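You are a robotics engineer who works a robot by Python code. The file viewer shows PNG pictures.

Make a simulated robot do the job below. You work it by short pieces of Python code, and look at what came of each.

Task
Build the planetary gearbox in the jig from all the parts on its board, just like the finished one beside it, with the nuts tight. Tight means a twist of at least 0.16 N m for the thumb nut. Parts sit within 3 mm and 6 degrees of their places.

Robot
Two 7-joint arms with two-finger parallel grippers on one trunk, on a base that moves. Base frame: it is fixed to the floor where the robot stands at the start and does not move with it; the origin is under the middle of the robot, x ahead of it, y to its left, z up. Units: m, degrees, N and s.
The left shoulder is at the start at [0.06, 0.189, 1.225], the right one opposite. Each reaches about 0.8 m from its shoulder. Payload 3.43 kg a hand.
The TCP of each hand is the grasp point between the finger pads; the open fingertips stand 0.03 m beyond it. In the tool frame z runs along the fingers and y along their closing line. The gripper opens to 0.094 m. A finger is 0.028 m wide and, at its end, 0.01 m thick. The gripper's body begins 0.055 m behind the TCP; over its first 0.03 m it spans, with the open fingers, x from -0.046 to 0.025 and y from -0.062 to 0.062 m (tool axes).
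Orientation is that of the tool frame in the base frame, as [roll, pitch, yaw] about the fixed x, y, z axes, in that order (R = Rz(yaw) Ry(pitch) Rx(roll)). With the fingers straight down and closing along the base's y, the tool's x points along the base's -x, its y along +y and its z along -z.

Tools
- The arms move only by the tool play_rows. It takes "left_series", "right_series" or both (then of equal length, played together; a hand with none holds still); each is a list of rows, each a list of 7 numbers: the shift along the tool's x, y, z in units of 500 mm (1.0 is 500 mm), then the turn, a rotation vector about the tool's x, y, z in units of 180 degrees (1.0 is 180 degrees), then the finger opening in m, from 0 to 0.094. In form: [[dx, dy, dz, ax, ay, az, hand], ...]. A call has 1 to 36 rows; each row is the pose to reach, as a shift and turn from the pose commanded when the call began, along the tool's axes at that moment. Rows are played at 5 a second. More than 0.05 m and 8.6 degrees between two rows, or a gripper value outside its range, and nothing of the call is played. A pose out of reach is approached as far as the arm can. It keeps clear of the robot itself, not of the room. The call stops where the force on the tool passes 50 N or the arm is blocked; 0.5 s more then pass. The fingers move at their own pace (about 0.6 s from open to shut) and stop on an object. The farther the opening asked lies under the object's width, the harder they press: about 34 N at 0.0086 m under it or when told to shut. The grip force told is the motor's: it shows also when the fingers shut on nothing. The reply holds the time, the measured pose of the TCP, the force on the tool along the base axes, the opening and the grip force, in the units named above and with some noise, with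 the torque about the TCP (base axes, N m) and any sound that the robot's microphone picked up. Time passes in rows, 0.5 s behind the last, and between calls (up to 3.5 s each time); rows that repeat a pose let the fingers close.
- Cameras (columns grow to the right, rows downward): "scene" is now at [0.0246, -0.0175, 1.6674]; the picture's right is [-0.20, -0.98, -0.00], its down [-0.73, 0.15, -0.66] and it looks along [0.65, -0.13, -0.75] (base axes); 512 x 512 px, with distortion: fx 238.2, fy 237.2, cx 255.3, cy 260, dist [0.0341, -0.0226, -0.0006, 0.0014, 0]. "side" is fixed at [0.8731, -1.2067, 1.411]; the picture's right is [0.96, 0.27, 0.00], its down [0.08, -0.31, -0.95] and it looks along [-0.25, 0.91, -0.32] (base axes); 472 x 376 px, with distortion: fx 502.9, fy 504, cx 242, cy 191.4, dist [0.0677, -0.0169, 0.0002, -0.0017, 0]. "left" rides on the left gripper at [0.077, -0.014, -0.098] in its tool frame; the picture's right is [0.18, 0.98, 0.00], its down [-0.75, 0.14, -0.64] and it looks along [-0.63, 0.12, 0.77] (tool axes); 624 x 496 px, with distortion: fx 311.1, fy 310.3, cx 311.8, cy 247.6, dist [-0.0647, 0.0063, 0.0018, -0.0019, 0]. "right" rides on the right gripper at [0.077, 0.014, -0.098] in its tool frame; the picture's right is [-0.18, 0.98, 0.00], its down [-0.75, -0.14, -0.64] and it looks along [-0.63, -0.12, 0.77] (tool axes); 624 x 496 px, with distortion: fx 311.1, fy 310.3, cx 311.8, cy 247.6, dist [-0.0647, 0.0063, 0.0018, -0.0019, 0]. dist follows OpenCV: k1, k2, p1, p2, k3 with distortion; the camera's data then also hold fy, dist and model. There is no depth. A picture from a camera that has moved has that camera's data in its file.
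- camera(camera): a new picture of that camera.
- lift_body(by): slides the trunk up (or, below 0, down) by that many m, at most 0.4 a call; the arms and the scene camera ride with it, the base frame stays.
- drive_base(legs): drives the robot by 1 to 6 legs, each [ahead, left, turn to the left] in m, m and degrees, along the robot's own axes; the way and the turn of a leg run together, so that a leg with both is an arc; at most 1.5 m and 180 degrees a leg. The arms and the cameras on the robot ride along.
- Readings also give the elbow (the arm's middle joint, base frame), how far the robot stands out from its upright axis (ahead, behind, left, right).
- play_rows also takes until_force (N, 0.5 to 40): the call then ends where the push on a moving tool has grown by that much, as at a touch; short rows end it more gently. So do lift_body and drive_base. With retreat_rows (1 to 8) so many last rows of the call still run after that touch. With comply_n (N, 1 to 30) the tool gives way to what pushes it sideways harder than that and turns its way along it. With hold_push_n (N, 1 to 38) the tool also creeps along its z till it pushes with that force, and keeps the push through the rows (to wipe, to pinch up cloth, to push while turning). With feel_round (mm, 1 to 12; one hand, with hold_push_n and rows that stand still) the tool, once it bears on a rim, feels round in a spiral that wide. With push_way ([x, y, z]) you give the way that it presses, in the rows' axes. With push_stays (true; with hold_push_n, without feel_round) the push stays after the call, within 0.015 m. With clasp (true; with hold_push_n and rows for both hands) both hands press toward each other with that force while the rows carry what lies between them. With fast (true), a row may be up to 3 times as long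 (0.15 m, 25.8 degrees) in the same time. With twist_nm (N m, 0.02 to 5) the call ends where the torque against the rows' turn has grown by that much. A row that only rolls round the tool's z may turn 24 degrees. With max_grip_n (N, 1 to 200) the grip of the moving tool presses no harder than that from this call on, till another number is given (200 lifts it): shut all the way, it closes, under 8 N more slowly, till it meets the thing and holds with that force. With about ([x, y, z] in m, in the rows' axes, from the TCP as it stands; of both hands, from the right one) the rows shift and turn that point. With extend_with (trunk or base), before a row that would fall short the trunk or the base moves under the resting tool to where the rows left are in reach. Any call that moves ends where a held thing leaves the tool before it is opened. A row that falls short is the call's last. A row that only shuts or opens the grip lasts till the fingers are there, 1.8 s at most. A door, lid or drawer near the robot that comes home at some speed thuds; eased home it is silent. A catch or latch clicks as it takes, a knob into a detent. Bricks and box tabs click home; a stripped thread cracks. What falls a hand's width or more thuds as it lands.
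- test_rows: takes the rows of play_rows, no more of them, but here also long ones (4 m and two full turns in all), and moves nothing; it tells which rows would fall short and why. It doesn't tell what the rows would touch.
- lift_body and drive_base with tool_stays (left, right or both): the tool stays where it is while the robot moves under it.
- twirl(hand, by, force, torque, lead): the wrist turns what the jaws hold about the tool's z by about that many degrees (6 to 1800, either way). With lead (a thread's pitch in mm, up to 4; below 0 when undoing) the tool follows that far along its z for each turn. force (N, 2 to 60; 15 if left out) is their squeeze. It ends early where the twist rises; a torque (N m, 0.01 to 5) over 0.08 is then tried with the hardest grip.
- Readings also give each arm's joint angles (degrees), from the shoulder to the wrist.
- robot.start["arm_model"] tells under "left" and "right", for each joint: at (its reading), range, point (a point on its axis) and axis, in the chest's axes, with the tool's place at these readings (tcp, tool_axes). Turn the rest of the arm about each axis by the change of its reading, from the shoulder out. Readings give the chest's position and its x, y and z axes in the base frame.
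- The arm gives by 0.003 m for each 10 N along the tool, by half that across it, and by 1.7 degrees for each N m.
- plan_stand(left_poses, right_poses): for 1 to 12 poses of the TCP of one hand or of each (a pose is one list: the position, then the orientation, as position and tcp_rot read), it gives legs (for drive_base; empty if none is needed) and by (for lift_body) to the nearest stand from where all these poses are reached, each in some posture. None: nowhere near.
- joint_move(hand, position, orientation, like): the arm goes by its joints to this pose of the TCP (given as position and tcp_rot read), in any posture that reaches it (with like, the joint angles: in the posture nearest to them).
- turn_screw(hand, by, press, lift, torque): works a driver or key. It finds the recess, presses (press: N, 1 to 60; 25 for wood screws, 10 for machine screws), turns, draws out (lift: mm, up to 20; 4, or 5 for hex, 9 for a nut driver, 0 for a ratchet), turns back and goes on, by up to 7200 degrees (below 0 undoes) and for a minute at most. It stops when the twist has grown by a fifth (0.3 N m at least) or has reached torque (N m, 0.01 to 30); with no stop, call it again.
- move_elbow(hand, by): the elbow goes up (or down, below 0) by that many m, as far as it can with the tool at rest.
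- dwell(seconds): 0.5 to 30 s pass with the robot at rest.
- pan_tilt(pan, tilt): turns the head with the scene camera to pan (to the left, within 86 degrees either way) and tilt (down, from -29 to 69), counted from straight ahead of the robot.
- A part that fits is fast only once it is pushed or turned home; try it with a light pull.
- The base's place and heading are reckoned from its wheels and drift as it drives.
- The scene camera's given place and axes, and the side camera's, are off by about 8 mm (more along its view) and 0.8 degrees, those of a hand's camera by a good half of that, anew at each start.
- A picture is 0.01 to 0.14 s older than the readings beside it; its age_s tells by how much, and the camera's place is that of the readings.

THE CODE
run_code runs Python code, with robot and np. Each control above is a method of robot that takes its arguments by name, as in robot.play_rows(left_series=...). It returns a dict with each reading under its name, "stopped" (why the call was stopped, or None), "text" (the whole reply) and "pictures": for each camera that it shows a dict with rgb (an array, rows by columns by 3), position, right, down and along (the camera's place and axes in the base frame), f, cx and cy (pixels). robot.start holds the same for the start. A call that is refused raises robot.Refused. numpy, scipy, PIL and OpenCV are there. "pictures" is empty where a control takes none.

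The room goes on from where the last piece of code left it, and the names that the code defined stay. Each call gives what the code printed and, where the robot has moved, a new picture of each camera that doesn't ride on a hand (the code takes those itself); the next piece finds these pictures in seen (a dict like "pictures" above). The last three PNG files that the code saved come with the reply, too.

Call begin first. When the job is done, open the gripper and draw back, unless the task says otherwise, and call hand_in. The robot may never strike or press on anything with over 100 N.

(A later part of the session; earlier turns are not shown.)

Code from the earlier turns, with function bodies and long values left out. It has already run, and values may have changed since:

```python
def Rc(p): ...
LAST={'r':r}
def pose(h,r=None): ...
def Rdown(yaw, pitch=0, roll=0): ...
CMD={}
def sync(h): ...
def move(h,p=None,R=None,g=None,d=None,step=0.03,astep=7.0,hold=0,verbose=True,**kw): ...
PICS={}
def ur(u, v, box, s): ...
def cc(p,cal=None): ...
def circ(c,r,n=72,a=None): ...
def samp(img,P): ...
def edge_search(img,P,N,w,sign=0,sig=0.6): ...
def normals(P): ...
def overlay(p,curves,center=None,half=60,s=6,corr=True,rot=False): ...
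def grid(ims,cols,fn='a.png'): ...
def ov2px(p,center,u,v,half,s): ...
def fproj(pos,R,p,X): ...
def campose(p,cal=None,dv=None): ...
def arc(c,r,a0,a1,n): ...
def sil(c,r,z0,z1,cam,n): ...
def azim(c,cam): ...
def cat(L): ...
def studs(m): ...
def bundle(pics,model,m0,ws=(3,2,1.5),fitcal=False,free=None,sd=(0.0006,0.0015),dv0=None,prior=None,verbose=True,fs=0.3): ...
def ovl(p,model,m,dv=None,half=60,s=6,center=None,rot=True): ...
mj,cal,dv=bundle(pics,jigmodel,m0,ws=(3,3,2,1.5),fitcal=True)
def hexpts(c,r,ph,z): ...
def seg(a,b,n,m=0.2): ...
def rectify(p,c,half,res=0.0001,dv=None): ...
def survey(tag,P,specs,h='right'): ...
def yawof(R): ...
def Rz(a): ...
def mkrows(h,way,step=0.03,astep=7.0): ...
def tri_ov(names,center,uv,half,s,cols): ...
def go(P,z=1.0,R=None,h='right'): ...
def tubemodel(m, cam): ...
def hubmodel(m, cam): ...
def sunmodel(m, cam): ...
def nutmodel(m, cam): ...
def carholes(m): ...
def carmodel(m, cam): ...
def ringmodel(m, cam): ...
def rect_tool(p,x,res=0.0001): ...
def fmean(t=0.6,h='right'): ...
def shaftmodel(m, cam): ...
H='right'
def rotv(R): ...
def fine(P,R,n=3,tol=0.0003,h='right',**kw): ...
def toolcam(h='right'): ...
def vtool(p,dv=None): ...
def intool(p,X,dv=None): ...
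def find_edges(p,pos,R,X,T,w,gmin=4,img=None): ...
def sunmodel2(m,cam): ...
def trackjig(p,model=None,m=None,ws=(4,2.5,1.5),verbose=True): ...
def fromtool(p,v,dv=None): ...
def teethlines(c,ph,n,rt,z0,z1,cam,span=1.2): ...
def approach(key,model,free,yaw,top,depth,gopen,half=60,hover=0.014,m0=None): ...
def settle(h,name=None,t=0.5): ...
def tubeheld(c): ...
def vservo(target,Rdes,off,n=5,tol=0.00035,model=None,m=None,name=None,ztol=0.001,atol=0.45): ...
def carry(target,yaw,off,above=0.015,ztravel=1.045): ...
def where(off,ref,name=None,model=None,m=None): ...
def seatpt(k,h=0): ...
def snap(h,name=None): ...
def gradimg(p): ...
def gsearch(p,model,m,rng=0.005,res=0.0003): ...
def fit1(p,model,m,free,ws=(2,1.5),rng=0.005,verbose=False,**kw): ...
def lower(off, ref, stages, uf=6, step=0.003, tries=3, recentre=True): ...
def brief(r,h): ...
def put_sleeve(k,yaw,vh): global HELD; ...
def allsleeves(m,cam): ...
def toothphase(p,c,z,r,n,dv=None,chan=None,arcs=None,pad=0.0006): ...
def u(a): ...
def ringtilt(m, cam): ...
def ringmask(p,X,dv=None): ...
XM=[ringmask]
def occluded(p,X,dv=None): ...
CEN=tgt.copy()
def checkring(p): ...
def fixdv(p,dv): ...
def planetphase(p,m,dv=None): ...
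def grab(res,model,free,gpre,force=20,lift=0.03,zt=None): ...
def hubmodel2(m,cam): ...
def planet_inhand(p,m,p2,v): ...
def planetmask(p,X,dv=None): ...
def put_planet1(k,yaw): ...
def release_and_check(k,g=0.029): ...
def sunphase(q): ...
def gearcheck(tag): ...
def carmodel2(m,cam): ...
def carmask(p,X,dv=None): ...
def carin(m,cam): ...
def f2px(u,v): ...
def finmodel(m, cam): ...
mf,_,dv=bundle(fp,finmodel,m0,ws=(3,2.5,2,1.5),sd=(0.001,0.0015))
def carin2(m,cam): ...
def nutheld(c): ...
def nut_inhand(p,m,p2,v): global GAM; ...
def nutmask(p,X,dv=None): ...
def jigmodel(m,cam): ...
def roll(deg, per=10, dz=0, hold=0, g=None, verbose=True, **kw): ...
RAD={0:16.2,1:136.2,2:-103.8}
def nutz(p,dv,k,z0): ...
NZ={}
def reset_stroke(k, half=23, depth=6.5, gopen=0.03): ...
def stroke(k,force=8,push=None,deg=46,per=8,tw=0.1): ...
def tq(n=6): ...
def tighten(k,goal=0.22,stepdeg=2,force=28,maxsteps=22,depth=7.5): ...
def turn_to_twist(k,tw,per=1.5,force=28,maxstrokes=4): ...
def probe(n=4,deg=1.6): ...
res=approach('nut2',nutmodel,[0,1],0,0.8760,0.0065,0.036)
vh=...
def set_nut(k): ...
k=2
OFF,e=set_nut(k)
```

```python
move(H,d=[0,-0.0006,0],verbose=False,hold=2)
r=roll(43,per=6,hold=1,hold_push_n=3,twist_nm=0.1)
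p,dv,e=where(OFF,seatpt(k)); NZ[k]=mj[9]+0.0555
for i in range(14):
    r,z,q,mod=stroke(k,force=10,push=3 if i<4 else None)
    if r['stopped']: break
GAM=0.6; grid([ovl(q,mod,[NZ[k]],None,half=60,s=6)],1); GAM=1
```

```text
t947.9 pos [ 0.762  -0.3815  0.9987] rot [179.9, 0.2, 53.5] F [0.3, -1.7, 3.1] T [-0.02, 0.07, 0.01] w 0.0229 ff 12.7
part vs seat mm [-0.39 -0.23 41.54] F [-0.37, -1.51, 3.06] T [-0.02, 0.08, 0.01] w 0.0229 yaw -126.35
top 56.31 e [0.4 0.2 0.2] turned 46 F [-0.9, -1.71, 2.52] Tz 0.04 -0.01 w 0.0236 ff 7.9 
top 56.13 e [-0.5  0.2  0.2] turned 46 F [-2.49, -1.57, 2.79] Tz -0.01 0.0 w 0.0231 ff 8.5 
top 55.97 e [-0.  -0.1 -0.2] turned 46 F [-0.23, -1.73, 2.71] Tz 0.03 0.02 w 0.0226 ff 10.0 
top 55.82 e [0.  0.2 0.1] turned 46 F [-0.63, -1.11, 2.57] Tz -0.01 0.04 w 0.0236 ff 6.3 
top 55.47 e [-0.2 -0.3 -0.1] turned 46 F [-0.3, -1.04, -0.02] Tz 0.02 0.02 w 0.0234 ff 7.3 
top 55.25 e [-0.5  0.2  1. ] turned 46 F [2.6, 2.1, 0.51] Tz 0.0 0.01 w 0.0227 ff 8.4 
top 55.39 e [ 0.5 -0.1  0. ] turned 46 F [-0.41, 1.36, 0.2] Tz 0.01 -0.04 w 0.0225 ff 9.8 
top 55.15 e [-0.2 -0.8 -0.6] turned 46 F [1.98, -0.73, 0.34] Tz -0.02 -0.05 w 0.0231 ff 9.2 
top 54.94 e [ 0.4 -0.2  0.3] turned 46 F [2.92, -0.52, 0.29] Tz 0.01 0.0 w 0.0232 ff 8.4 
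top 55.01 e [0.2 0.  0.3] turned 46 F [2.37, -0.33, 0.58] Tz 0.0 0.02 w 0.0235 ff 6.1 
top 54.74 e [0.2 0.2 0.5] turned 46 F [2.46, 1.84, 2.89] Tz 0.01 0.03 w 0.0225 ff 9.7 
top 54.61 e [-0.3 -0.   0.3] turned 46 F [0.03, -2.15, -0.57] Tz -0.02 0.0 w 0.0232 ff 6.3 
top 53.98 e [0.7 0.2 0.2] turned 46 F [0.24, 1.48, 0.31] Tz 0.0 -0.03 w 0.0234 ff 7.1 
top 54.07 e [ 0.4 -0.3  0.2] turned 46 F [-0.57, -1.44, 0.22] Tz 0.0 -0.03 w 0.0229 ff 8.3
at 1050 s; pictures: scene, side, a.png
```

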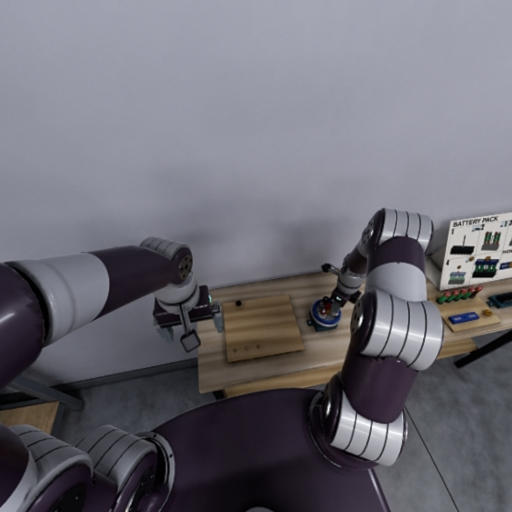

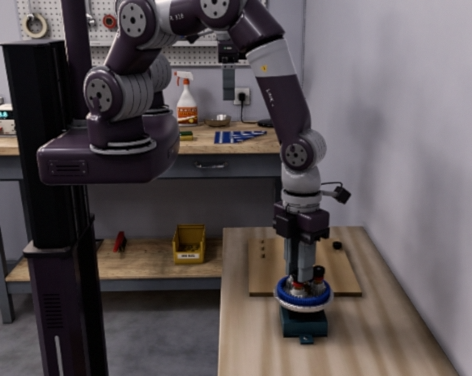

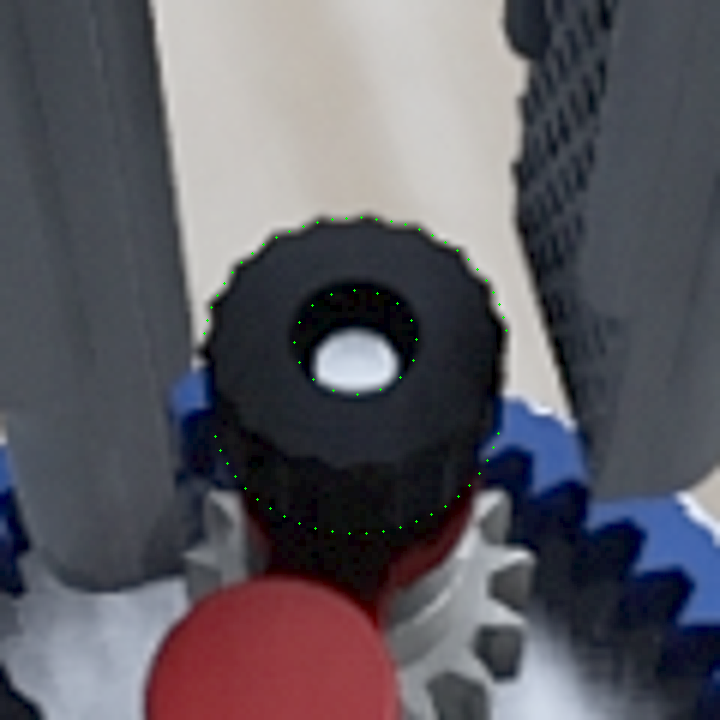

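```python
for i in range(22):
    r,z,q,mod=stroke(k,force=10,push=None,per=8 if z>53 else 4,tw=0.1)
    if r['stopped']: break
GAM=0.6; grid([ovl(q,mod,[NZ[k]],None,half=60,s=6)],1); GAM=1
```

```text
top 53.70 e [-0.  -0.1  0. ] turned 46 F [2.44, 1.8, 0.29] Tz 0.02 -0.05 w 0.0222 ff 9.2 
top 53.78 e [-0.2  0.  -0.1] turned 46 F [-0.01, -0.53, 0.54] Tz -0.03 0.01 w 0.0232 ff 9.3 
top 53.49 e [0.  0.3 0.3] turned 46 F [1.82, 2.54, -0.04] Tz 0.01 0.0 w 0.0235 ff 7.3 
top 53.23 e [-0.1 -0.3 -0.1] turned 46 F [1.5, -0.5, 2.32] Tz 0.03 0.02 w 0.0229 ff 9.7 
top 53.09 e [-0.3  0.   0.4] turned 46 F [-0.46, -1.04, -0.13] Tz -0.03 -0.03 w 0.0225 ff 9.4 
top 53.19 e [ 0.3 -0.1  0.4] turned 46 F [-0.62, -0.96, -0.04] Tz 0.02 -0.03 w 0.0232 ff 8.3 
top 52.96 e [0.1 0.1 0.2] turned 46 F [-0.56, 1.19, 0.02] Tz 0.01 -0.03 w 0.0236 ff 7.8 
top 52.89 e [-0.4 -0.5 -0.2] turned 45 F [-0.56, 1.54, 0.04] Tz 0.04 -0.01 w 0.0234 ff 5.8 
top 52.66 e [-0.3  0.  -0.5] turned 46 F [-0.14, -1.01, -0.13] Tz 0.02 0.01 w 0.0223 ff 9.5 
top 52.75 e [-0.1 -0.   0.9] turned 46 F [-0.13, -1.81, 3.32] Tz 0.01 -0.02 w 0.023 ff 8.7 
top 52.46 e [-0.1 -0.  -0.3] turned 46 F [2.21, -0.81, 1.08] Tz 0.0 -0.04 w 0.0231 ff 8.3 
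top 52.10 e [-0.1 -0.6  0.5] turned 46 F [0.01, 1.57, -0.26] Tz -0.04 -0.02 w 0.0232 ff 5.6 
top 52.11 e [-0.1  0.   0.8] turned 46 F [-0.62, -0.72, 0.14] Tz -0.01 0.01 w 0.0226 ff 9.8 
top 52.08 e [0.1 0.3 0.4] turned 46 F [-0.41, -1.33, 0.27] Tz 0.0 -0.07 w 0.0223 ff 8.0 
top 51.60 e [ 0.4  0.1 -1. ] turned 46 F [-0.46, -1.36, -0.24] Tz 0.0 0.0 w 0.0227 ff 6.7 
top 51.82 e [-0.3  0.4 -0.3] turned 46 F [-0.44, -0.82, 0.33] Tz 0.04 -0.01 w 0.0226 ff 6.4 
top 51.56 e [-0.1 -0.1 -0.2] turned 46 F [-1.96, -1.36, 0.43] Tz 0.08 0.02 w 0.0227 ff 6.3 
t1180.8 pos [ 0.7609 -0.3815  0.994 ] rot [179.9, 0.3, 76.5] F [-0.2, -0.6, -0.2] T [-0.03, 0.02, 0.04] w 0.0224 ff 9.3 STOPPED: stopped in row 7 (right hand): the torque grew by the amount asked; the commanded pose is now the measured one
top 51.39 e [-0.3  0.2  0.4] turned 23 F [-0.07, -1.24, 0.44] Tz 0.04 0.0 w 0.0224 ff 9.8 STOP
at 1181 s; pictures: scene, side, a.png
```

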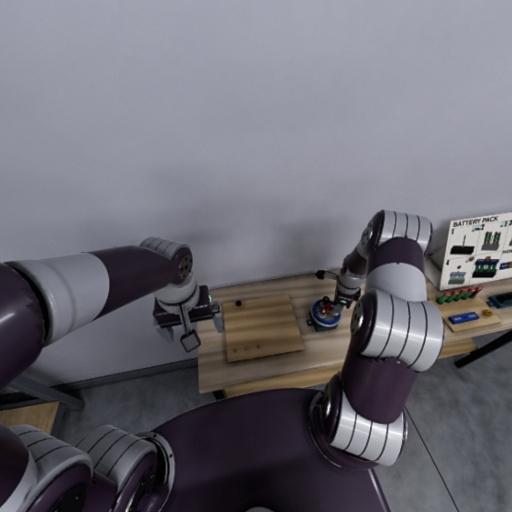

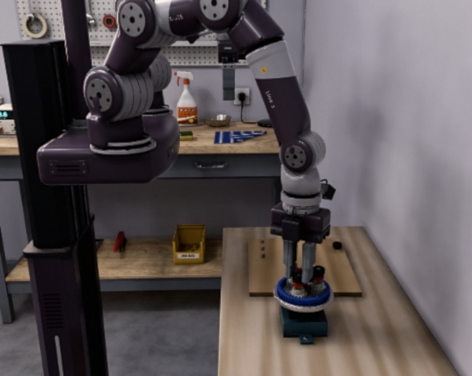

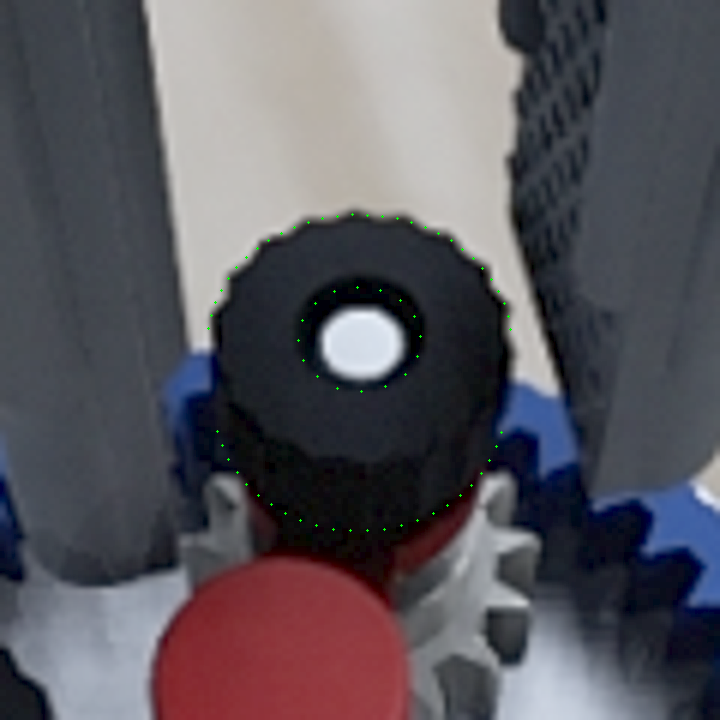

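```python
def tighten(k,goal=0.235,maxstrokes=3,force=28):
    for s in range(maxstrokes):
        z,e,q,mod=reset_stroke(k,23,depth=7.5); b=tq(4); move(H,g=0.0,hold=3,max_grip_n=force,verbose=False); print('regrip; top',round(z,2),'zero',round(b,3))
        y0=yawof(pose(H)[1]); log=[]; Ts=[]
        while yawof(pose(H)[1])-(RAD[k]-23)>2.5:
            r=roll(2.4,per=1.2,verbose=False); Ts.append(r['right_wrist_torque'][2]); log.append((round(float(y0-yawof(pose(H)[1])),1),Ts[-1]))
            ex=[l for l in r['text'].split('\n') if any(w in l for w in('sound','crack','heard'))]
            if ex or r['stopped']: print(ex,r['stopped'],log); return
            if (len(Ts)>=3 and np.mean(Ts[-3:])>=goal) or Ts[-1]>goal+0.09: print(log); return np.mean(Ts[-3:])
        print(log)
print(tighten(k))
```

```text
regrip; top 51.15 zero -0.02
[(2.5, 0.09), (4.7, 0.07), (7.2, 0.11), (9.8, 0.1), (12.3, 0.12), (14.2, 0.12), (16.7, 0.15), (19.4, 0.12), (21.5, 0.13), (23.9, 0.16), (26.3, 0.09), (28.7, 0.11), (31.0, 0.16), (33.5, 0.14), (36.0, 0.15), (38.4, 0.17), (40.6, 0.14), (43.1, 0.14), (45.4, 0.18)]
regrip; top 51.18 zero 0.007
[(1.7, 0.2), (4.5, 0.18), (6.6, 0.22), (9.0, 0.18), (11.7, 0.2), (13.7, 0.15), (16.4, 0.23), (18.6, 0.23), (21.0, 0.22), (23.2, 0.24), (25.8, 0.27)]
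0.24333333333333332
at 1215 s; pictures: scene, side
```

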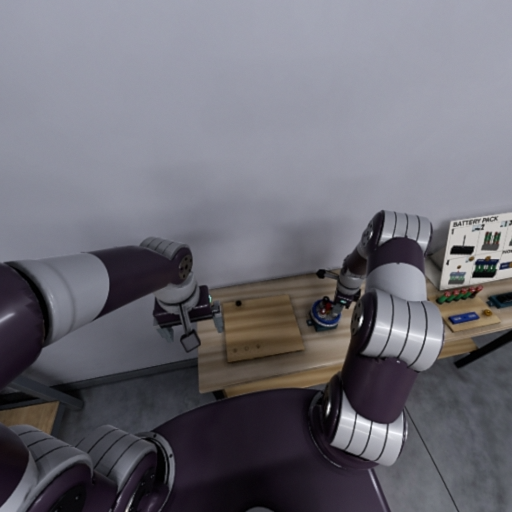

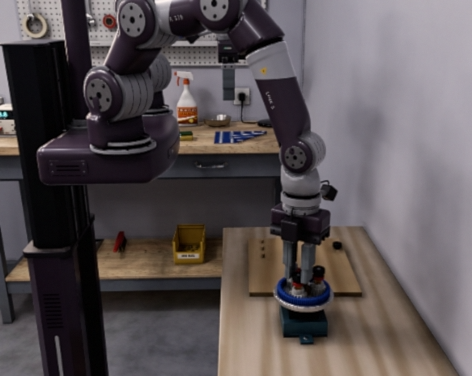

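```python
move(H,g=0.031,hold=3,verbose=False); move(H,d=[0,0,0.04],step=0.008,verbose=False); sync(H)
move(H,[mj[0],mj[1],1.04],Rdown(16.2),verbose=False,astep=8); sync(H)
GAM=0.6; res=approach('nut1',nutmodel,[0,1],10,0.8760,0.0065,0.036); GAM=1
if res:
    p,m,p2,v=grab(res,nutmodel,[0,1],0.029,force=15,zt=23.2)
    vh=nut_inhand(p,m,p2,v)
```

```text
nut1 shift [0.2 0.3] in tool [-0.2  0.6 41.4] good 0.84
down: in tool [-0.06  0.   23.46] [ 0.8058 -0.0165  0.8993] [-0.38, 0.08, 0.18]
before [-0.06  0.   23.46]
t1231.5 pos [ 0.8058 -0.0157  0.8965] rot [179.9, -0.1, -170.2] F [-0.1, -0.3, 0.1] T [0.0, 0.03, -0.01] w 0.0224 ff 12.9
w 0.0224 [0.24, 0.43, 0.04]
in hand [-0.8416 -0.3109 23.457 ]
at 1233 s; pictures: scene, side, a.png, b.png
```

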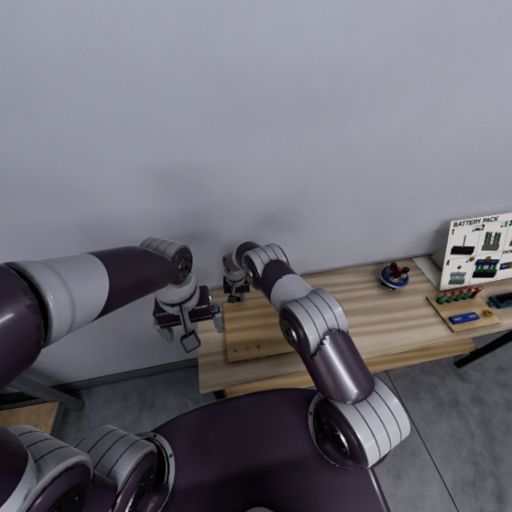

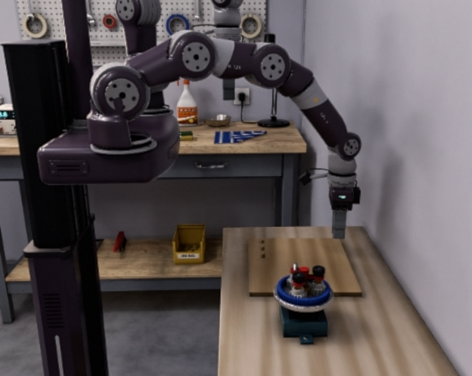

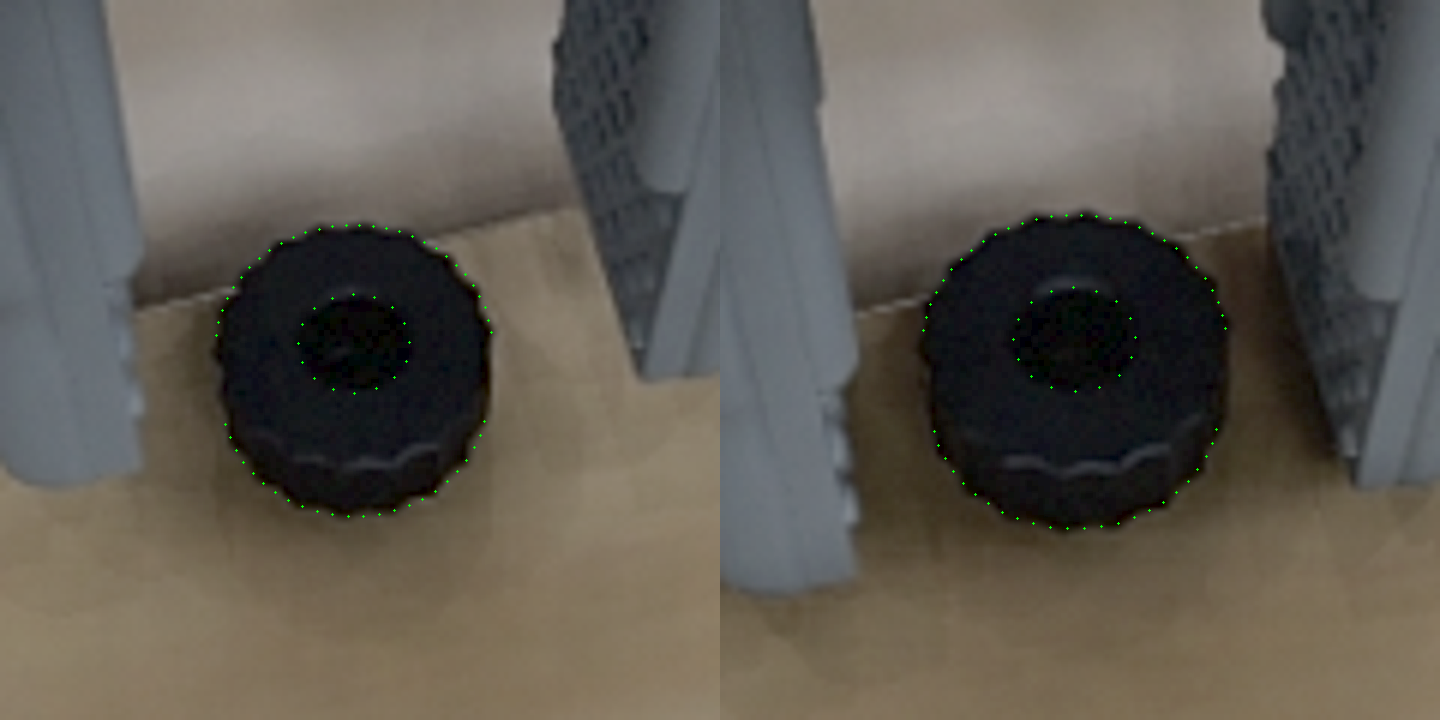

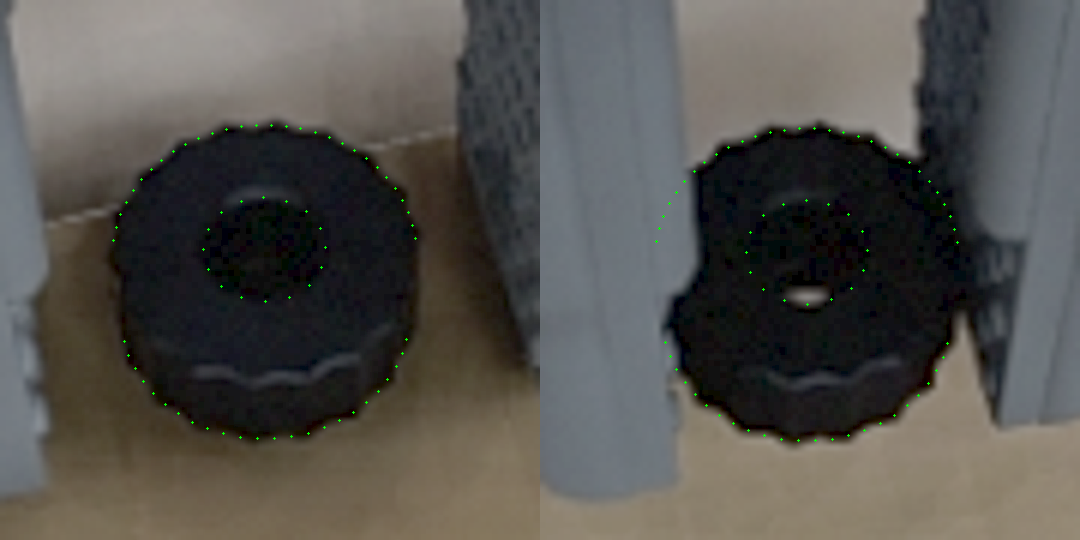

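```python
for zz in (21,22.1,23.4):
    m3=fit1(p2,nutmodel,nutheld(fromtool(p2,[0,0,zz])),[0,1],rng=0.002); print(intool(p2,m3))
vh=np.array([-0.05,0,22.1]); k=1
OFF,e=set_nut(k)
```

```text
[ 0.549   0.0547 21.0022]
[-0.0773 -0.0939 22.0998]
[-0.8068 -0.3016 23.397 ]
err mm [-0.9   0.63 -9.71] deg [0.28 0.29 0.08] dv [ 0.2 -0.5  0.2]
err mm [-0.37 -0.48 -0.73] deg [0.35 0.43 0.15] dv [-0.7 -1.  -0.8]
err mm [ 0.21 -0.48  0.49] deg [-0.06 -0.22  0.1 ] dv [-0.  -0.4  0.1]
err mm [-0.08  0.05  0.72] deg [-0.07 -0.23  0.11] dv [ 0.1 -0.4  0. ]
t1244.4 pos [ 0.7488 -0.3388  1.0037] rot [180.0, -0.5, 156.1] F [0.6, 0.6, -0.1] T [0.02, -0.02, 0.0] w 0.0224 ff 12.6 STOPPED: stopped in row 8 (right hand): the force on the tool changed by as much as was asked; the commanded pose now l
part vs seat mm [ 0.12 -0.27 47.19] F [0.75, 0.14, 0.27] T [0.0, -0.06, 0.05] w 0.0224 yaw -23.91
t1246.0 pos [ 0.7495 -0.3379  1.0034] rot [-180.0, -0.3, 156.1] F [1.2, -1.0, -1.0] T [-0.04, -0.05, 0.06] w 0.0224 ff 12.8 STOPPED: stopped in row 3 (right hand): the force on the tool changed by as much as was asked; the commanded pose now l
part vs seat mm [ 0.26 -0.06 46.68] F [1.32, 0.18, 0.02] T [0.05, -0.06, -0.03] w 0.0224 yaw -23.88
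part vs seat mm [ 0.44 -0.66 40.75] F [2.05, 0.76, 0.19] T [-0.01, -0.06, -0.02] w 0.0224 yaw -23.96
part vs seat mm [ 0.68 -0.35 40.21] F [0.76, -0.6, -0.88] T [-0.03, 0.03, 0.02] w 0.0224 yaw -23.92
t1251.7 pos [ 0.7484 -0.3375  0.9968] rot [-179.9, -0.3, 156.1] F [1.4, -1.1, 2.1] T [-0.09, -0.01, 0.0] w 0.0224 ff 12.4
part vs seat mm [ 0.6  -0.35 40.31] F [2.24, -0.64, 3.05] T [-0.11, 0.03, 0.04] w 0.0224 yaw -23.84
at 1252 s; pictures: scene, side, a.png
```

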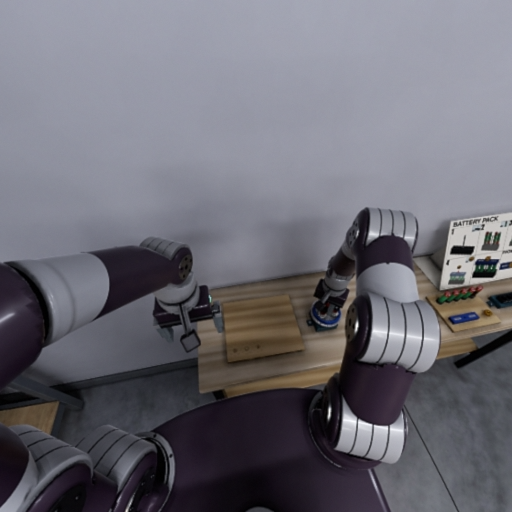

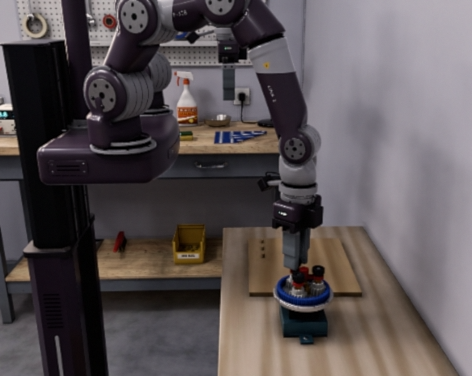

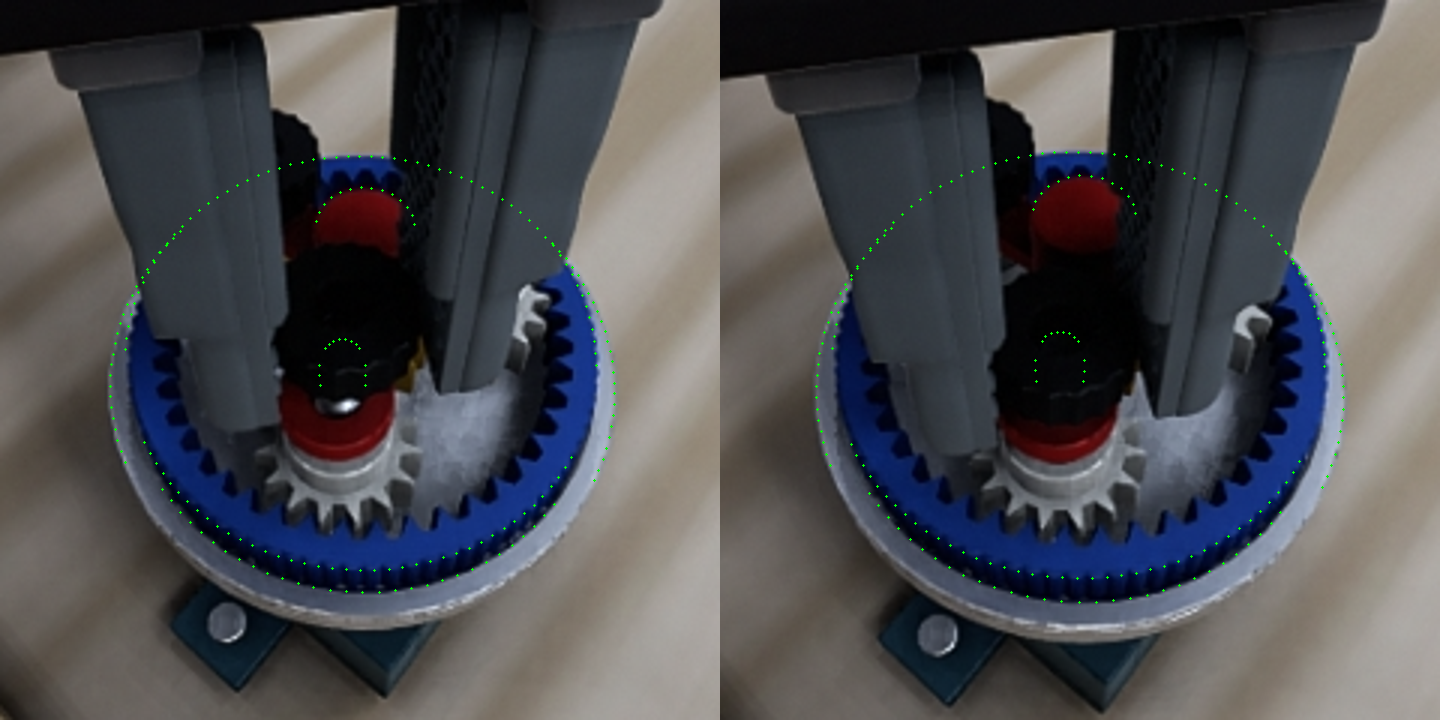

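```python
move(H,d=[0.0003,0,0],verbose=False,hold=1)
r=roll(43,per=6,hold=1,hold_push_n=3,twist_nm=0.1)
p,dv,e=where(OFF,seatpt(k)); NZ[k]=mj[9]+0.055
for i in range(8):
    r,z,q,mod=stroke(k,force=10,push=3 if i<4 else None)
    if r['stopped']: break
GAM=0.6; grid([ovl(q,mod,[NZ[k]],None,half=60,s=6),ovl(q,jigmodel,mj,None,half=120,s=3)],2); GAM=1
```

```text
t1254.8 pos [ 0.748  -0.3378  0.9966] rot [-179.8, 0.0, 113.5] F [-0.3, -1.7, 2.4] T [0.01, -0.06, -0.01] w 0.0224 ff 12.4
part vs seat mm [ 0.1  -0.81 39.85] F [0.29, -1.5, 2.9] T [-0.07, -0.07, 0.03] w 0.0224 yaw -66.61
top 55.59 e [ 0.3 -0.   0.5] turned 46 F [-0.09, 1.74, 2.89] Tz 0.01 0.0 w 0.0225 ff 8.1 
top 55.54 e [0.2 0.1 0.5] turned 46 F [0.06, 1.0, 3.0] Tz -0.02 0.01 w 0.0231 ff 7.9 
top 55.15 e [-0.1 -0.2  0.3] turned 46 F [-0.28, 0.93, 2.44] Tz 0.05 0.0 w 0.0234 ff 6.9 
top 54.90 e [ 0.4 -0.2  0. ] turned 46 F [0.23, 1.21, 2.6] Tz 0.01 0.05 w 0.0228 ff 7.7 
top 54.87 e [-0.2 -0.5 -0.1] turned 46 F [0.15, -1.11, 0.25] Tz 0.02 -0.02 w 0.0223 ff 6.7 
top 54.53 e [ 0.1 -0.3  0. ] turned 46 F [-0.07, 1.5, -0.12] Tz 0.01 -0.04 w 0.0232 ff 8.5 
top 54.50 e [-0.4 -0.  -0.7] turned 46 F [0.3, -1.53, 0.4] Tz 0.0 -0.02 w 0.0236 ff 7.6 
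top 54.66 e [-0.   0.2 -0.1] turned 46 F [2.39, 0.16, 0.04] Tz 0.06 0.02 w 0.0226 ff 9.2
at 1309 s; pictures: scene, side, a.png
```

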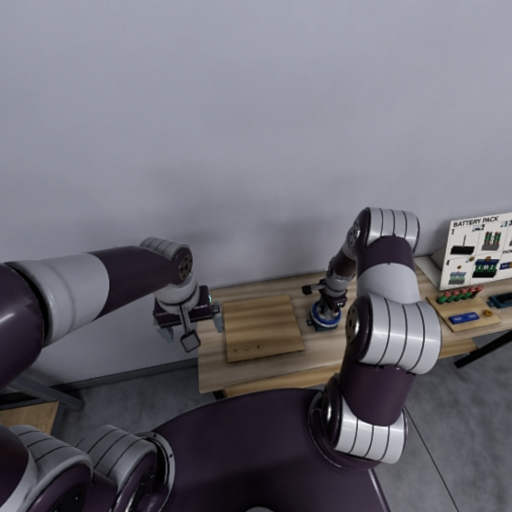

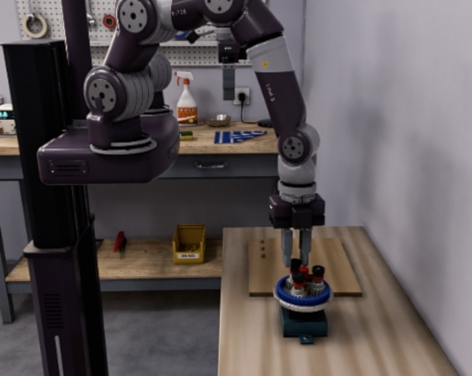

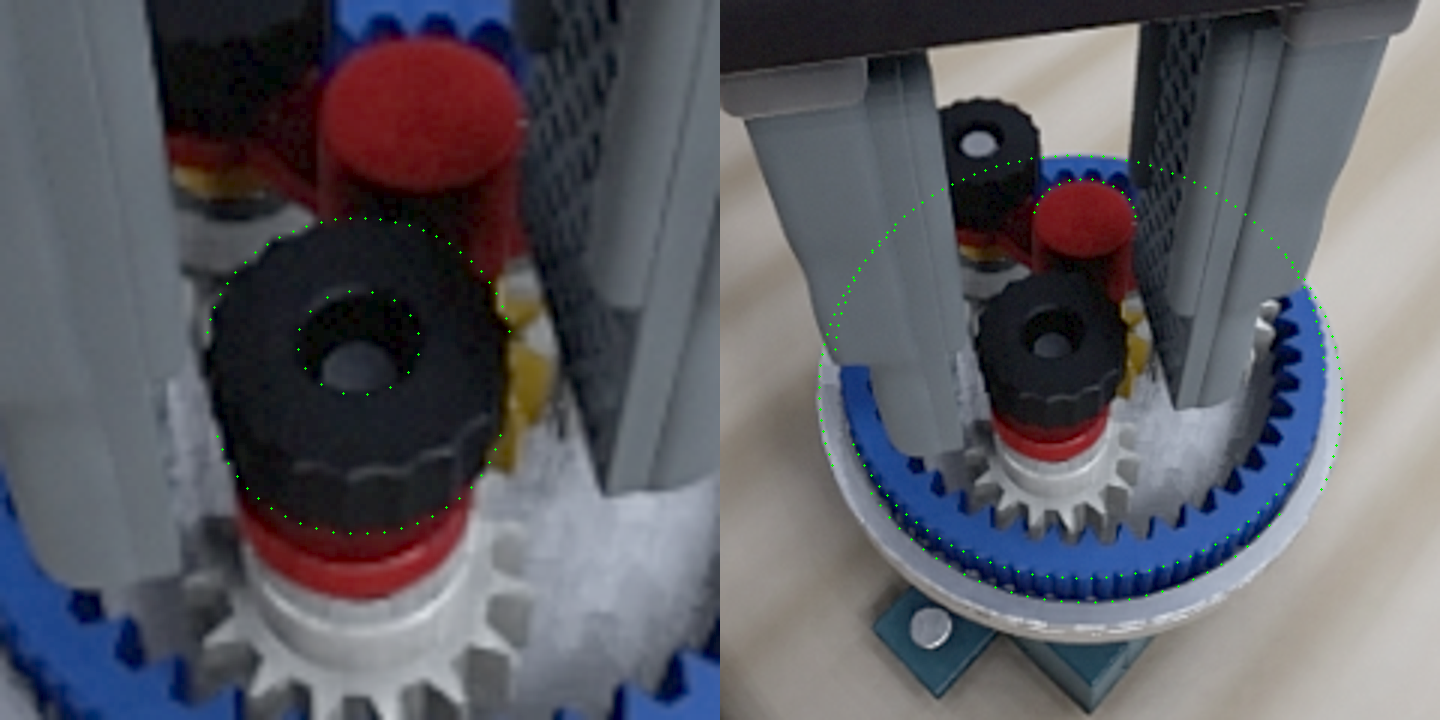

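```python
for i in range(26):
    r,z,q,mod=stroke(k,force=10,push=None,per=8 if z>52.6 else 4,tw=0.1)
    if r['stopped']: break
GAM=0.6; grid([ovl(q,mod,[NZ[k]],None,half=60,s=6)],1); GAM=1
```

```text
top 54.36 e [ 0.4 -0.2 -0.6] turned 46 F [-0.38, 1.57, 0.22] Tz 0.03 0.02 w 0.023 ff 7.9 
top 54.15 e [ 0.4  0.  -0.2] turned 46 F [-0.46, -1.81, 2.86] Tz -0.02 0.02 w 0.0234 ff 8.4 
top 53.79 e [0.2 0.2 0.1] turned 46 F [-0.15, -1.37, -0.55] Tz 0.03 -0.04 w 0.0237 ff 6.4 
top 53.79 e [-0.6  0.  -0.1] turned 46 F [-0.32, 1.44, 0.04] Tz 0.02 -0.03 w 0.0226 ff 8.7 
top 53.85 e [ 0.3 -0.3  0.3] turned 46 F [-0.25, 1.44, -0.1] Tz 0.03 0.02 w 0.0229 ff 8.3 
top 53.69 e [-0.4  0.3 -0.8] turned 46 F [0.44, -1.57, 2.39] Tz -0.01 0.03 w 0.0236 ff 8.4 
top 53.50 e [0.  0.2 0.3] turned 46 F [-0.41, -1.63, 0.11] Tz 0.01 -0.01 w 0.023 ff 6.2 
top 53.10 e [-0.1 -0.3  0.6] turned 46 F [-0.66, -0.91, 0.29] Tz 0.06 -0.05 w 0.0224 ff 9.5 
top 52.89 e [-0.5 -0.2  0.2] turned 46 F [0.08, 0.9, 0.03] Tz 0.01 0.0 w 0.0233 ff 6.2 
top 52.42 e [ 0.3 -0.1  0.4] turned 46 F [-0.49, 1.35, 0.32] Tz -0.01 -0.05 w 0.0237 ff 7.6 
top 52.60 e [-0.2 -0.3 -0.4] turned 46 F [-0.44, -1.92, 0.43] Tz 0.05 0.03 w 0.0227 ff 9.7 
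top 52.24 e [-0.4 -0.3 -0. ] turned 46 F [-0.67, -1.14, 0.21] Tz -0.01 -0.02 w 0.0225 ff 5.5 
top 52.28 e [ 0.2  0.3 -0.8] turned 46 F [2.14, 1.81, 0.28] Tz 0.03 0.0 w 0.0233 ff 7.4 
top 52.14 e [ 0.1  0.3 -0.2] turned 46 F [2.39, 1.23, 0.09] Tz 0.01 0.02 w 0.0235 ff 8.0 
top 51.87 e [ 0.3 -0.3 -0.9] turned 46 F [2.21, -0.27, 0.06] Tz 0.0 0.03 w 0.0229 ff 9.6 
top 51.70 e [-0.   0.3 -0.4] turned 45 F [-0.46, 1.4, 0.28] Tz 0.03 -0.03 w 0.0226 ff 6.0 
top 51.66 e [0.5 0.  0.1] turned 46 F [-0.18, -2.02, 0.45] Tz 0.01 -0.02 w 0.0226 ff 7.2 
top 51.46 e [-0.6  0.1  0. ] turned 46 F [-0.36, -1.6, 0.16] Tz 0.01 -0.03 w 0.0233 ff 8.2 
top 51.52 e [ 1.2 -0.  -0.2] turned 46 F [-0.31, 3.03, 0.22] Tz 0.04 0.05 w 0.0238 ff 7.4 
top 51.28 e [ 0.2  0.  -0.2] turned 46 F [2.64, -1.01, -0.27] Tz 0.02 0.01 w 0.0232 ff 8.7 
top 51.10 e [-0.1  0.  -0.1] turned 46 F [-2.23, 1.38, 0.03] Tz 0.03 -0.02 w 0.0224 ff 9.1 
top 51.01 e [-0.4  0.4  0.3] turned 46 F [0.12, 1.74, 0.5] Tz 0.06 -0.02 w 0.0226 ff 8.5 
top 50.96 e [-0.3  0.  -0.1] turned 46 F [-0.55, 1.21, -0.42] Tz 0.06 0.01 w 0.0224 ff 6.7 
t1482.5 pos [ 0.7476 -0.3386  0.995 ] rot [179.8, -0.2, 141.8] F [-1.0, 1.6, 0.2] T [0.07, 0.02, 0.02] w 0.0228 ff 6.2 STOPPED: stopped in row 6 (right hand): the torque grew by the amount asked; the commanded pose is now the measured one
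top 50.45 e [ 0.3 -0.4 -0.3] turned 18 F [-0.27, 1.32, -0.23] Tz 0.02 0.0 w 0.0228 ff 6.7 STOP
at 1483 s; pictures: scene, side, a.png
```

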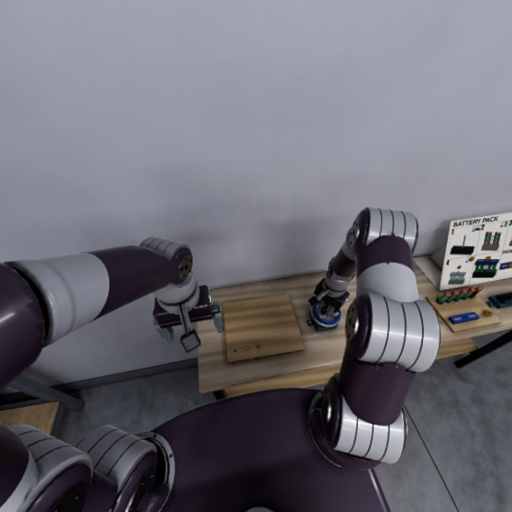

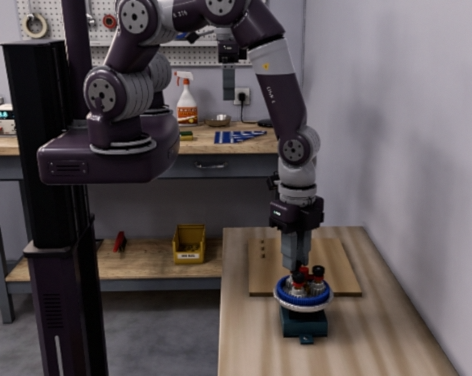

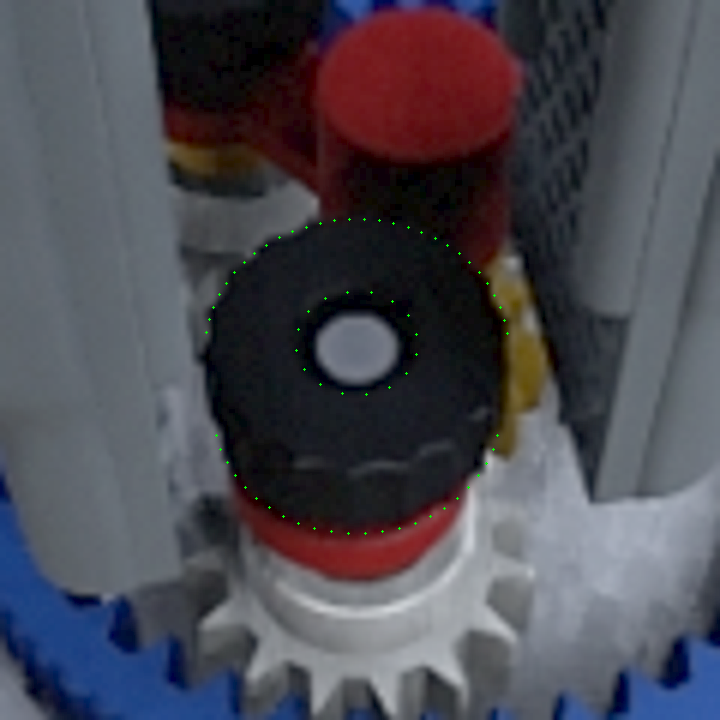

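```python
print(tighten(k))
```

```text
regrip; top 50.76 zero 0.007
[(2.3, 0.02), (4.7, 0.13), (6.9, 0.07), (9.4, 0.13), (11.8, 0.12), (14.2, 0.16), (16.5, 0.11), (19.1, 0.1), (21.4, 0.13), (23.8, 0.15), (26.0, 0.16), (28.4, 0.14), (30.7, 0.16), (33.2, 0.11), (35.6, 0.15), (37.9, 0.14), (40.6, 0.15), (42.7, 0.16), (45.1, 0.17)]
regrip; top 50.97 zero -0.01
[(1.6, 0.15), (3.9, 0.22), (6.8, 0.12), (9.1, 0.19), (11.5, 0.19), (13.7, 0.19), (15.8, 0.24), (18.7, 0.22), (20.7, 0.22), (23.3, 0.19), (25.8, 0.24), (28.1, 0.24), (30.5, 0.28)]
0.25333333333333335
at 1518 s; pictures: scene, side
```

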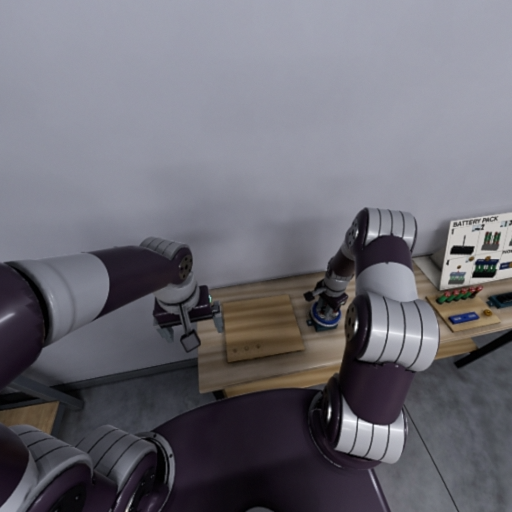

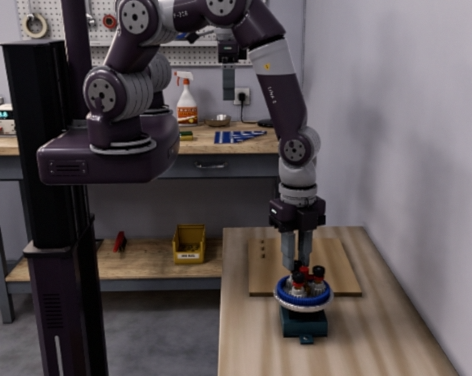

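```python
def recheck(k):
    move(H,g=0.032,hold=3,verbose=False); move(H,d=[0,0,0.03],step=0.008,verbose=False); sync(H)
    P=seatpt(k,0.0512+0.030+0.008)
    move(H,[P[0],P[1],CMD[H][0][2]],Rdown(RAD[k]+10),verbose=False,astep=8); sync(H)
    p,t,R,dv=vservo(seatpt(k,0.0512+0.005),Rdown(RAD[k]+10),(0,0,30),n=2,tol=0.0007)
    r=move(H,d=[0,0,-0.012],step=0.003,until_force=3,verbose=False)
    z,e,q,mod=reset_stroke(k,10,depth=7.5); print('top',round(z,2),np.round(e,1))
    move(H,g=0.0,hold=3,max_grip_n=28,verbose=False)
    probe(5,1.5)
recheck(0); recheck(2)
move(H,g=0.032,hold=3,verbose=False); move(H,d=[0,0,0.04],step=0.008,verbose=False); sync(H)
```

```text
err mm [ -0.25   0.05 -17.98] deg [-0.11 -0.14 -0.46] dv [0.3 1.2 0.4]
err mm [-0.41  0.04 -0.84] deg [ 0.31  0.27 -0.4 ] dv [0.2 0.5 0.7]
err mm [-0.63  0.23  0.61] deg [0.02 0.07 0.11] dv [0.5 0.5 0.3]
top 51.66 [ 0.2 -0.3  0.5]
[(0.6, 0.28), (2.3, 0.23), (4.1, 0.27), (5.2, 0.26), (7.3, 0.24)]
err mm [  0.98   0.54 -18.75] deg [-0.22 -0.49  0.13] dv [0.5 0.  0.5]
err mm [-0.3  -0.07 -0.2 ] deg [-0.25 -0.05  0.16] dv [-0.3 -0.2  1.1]
top 51.49 [-0.1  0.1  0.3]
[(1.1, 0.07), (2.5, 0.07), (4.2, 0.04), (5.5, 0.17), (6.8, 0.14)]
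at 1555 s; pictures: scene, side
```

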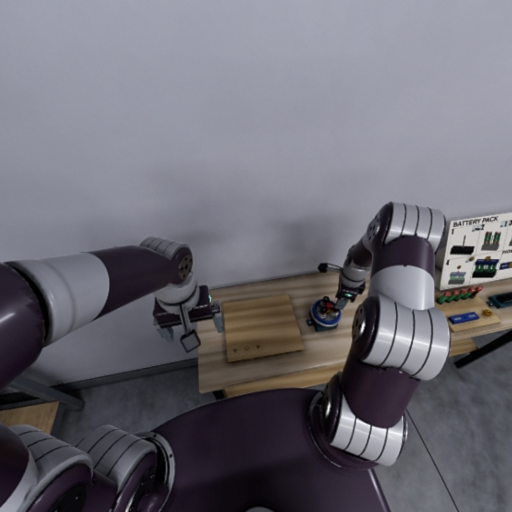

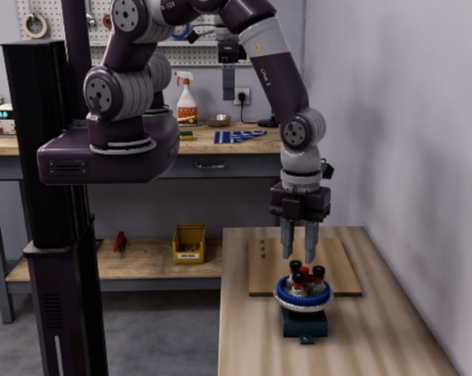

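```python
def goto_nut(k):
    P=seatpt(k,0.0512+0.030+0.008)
    move(H,[P[0],P[1],max(CMD[H][0][2],1.02)],Rdown(RAD[k]+15),verbose=False,astep=8); sync(H)
    p,t,R,dv=vservo(seatpt(k,0.0512+0.005),Rdown(RAD[k]+15),(0,0,30),n=2,tol=0.0007)
    r=move(H,d=[0,0,-0.012],step=0.003,until_force=3,verbose=False)
goto_nut(2)
print(tighten(2,goal=0.235,maxstrokes=1)); print(LAST['r']['right_finger_force'],LAST['r']['right_gripper_width'])
```

```text
err mm [ -0.78  -0.21 -27.72] deg [0.13 0.08 0.04] dv [ 0.3 -0.7  1. ]
err mm [-0.85  1.08  0.25] deg [ 0.13 -0.02  0.09] dv [ 0.6 -0.5  0.3]
err mm [-0.08  0.34  0.43] deg [ 0.16  0.05 -0.01] dv [ 0.1 -0.7  0.9]
regrip; top 51.42 zero 0.015
[(1.9, 0.27), (4.5, 0.26), (6.7, 0.19)]
0.24
27.0 0.0228
at 1570 s; pictures: scene, side
```

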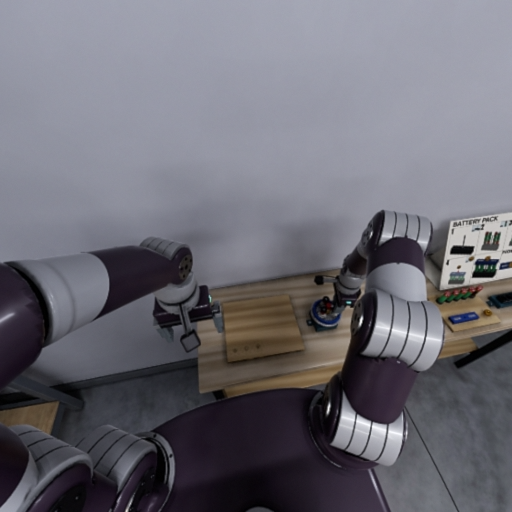

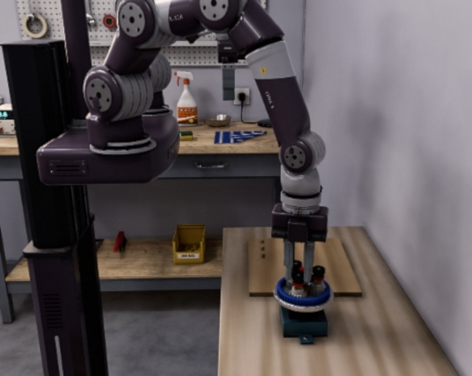

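```python
probe(3,1.6)
move(H,g=0.032,hold=3,verbose=False); move(H,d=[0,0,0.045],step=0.008,verbose=False); sync(H)
move(H,[mj[0],mj[1],1.045],Rdown(16.2),g=0.094,verbose=False,astep=8)
nn=survey('fin',np.array([mj[0],mj[1],0.92]),[(-100,0,.115,0),(100,0,.115,0),(0,0,.115,0),(0,40,.10,-0.055)])
move(H,[mj[0]-0.02,mj[1],1.06],Rdown(16.2),verbose=False)
pp=[fixdv(PICS[n],trackjig(PICS[n],verbose=False)[2]) for n in nn]
m0=mf.copy(); m0[:4]=[mj[0],mj[1],mj[9],mj[6]]
mfin,_,dv=bundle(pp,finmodel,m0,ws=(2.5,2,1.5),free=[4,5,6,7,8],sd=(2e-4,2e-4)); print('mine',mfin[4:]*1000,'model',mf[4:]*1000)
mm,_,_=bundle(pp,ringtilt,[mj[0],mj[1],mj[9]+0.012,0.05,0,0],ws=(3,2,1.5),sd=(1e-4,1e-4),verbose=False); print('ring',(mm[:3]-CEN)*1000,np.degrees(mm[4:]))
GAM=0.75; grid([overlay(p,[],center=[mj[0],mj[1],0.942],half=115,s=3,rot=True) for p in pp],2); GAM=1
```

```text
[(1.6, 0.22), (3.5, 0.21), (5.2, 0.19)]
med res [0.47 0.43 0.4  0.36] 
m [ 767.49 -356.19  920.51  283.02   50.43   36.53   51.01   30.95   41.12] 
sig [0.08 0.11 0.08 0.11 0.13]
mine [50.427  36.5345 51.0127 30.9536 41.1246] model [50.4874 37.3969 51.4802 31.2343 42.1392]
ring [-0.4996  0.2745 12.7403] [-0.0526 -0.0595]
at 1598 s; pictures: scene, side, a.png
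```

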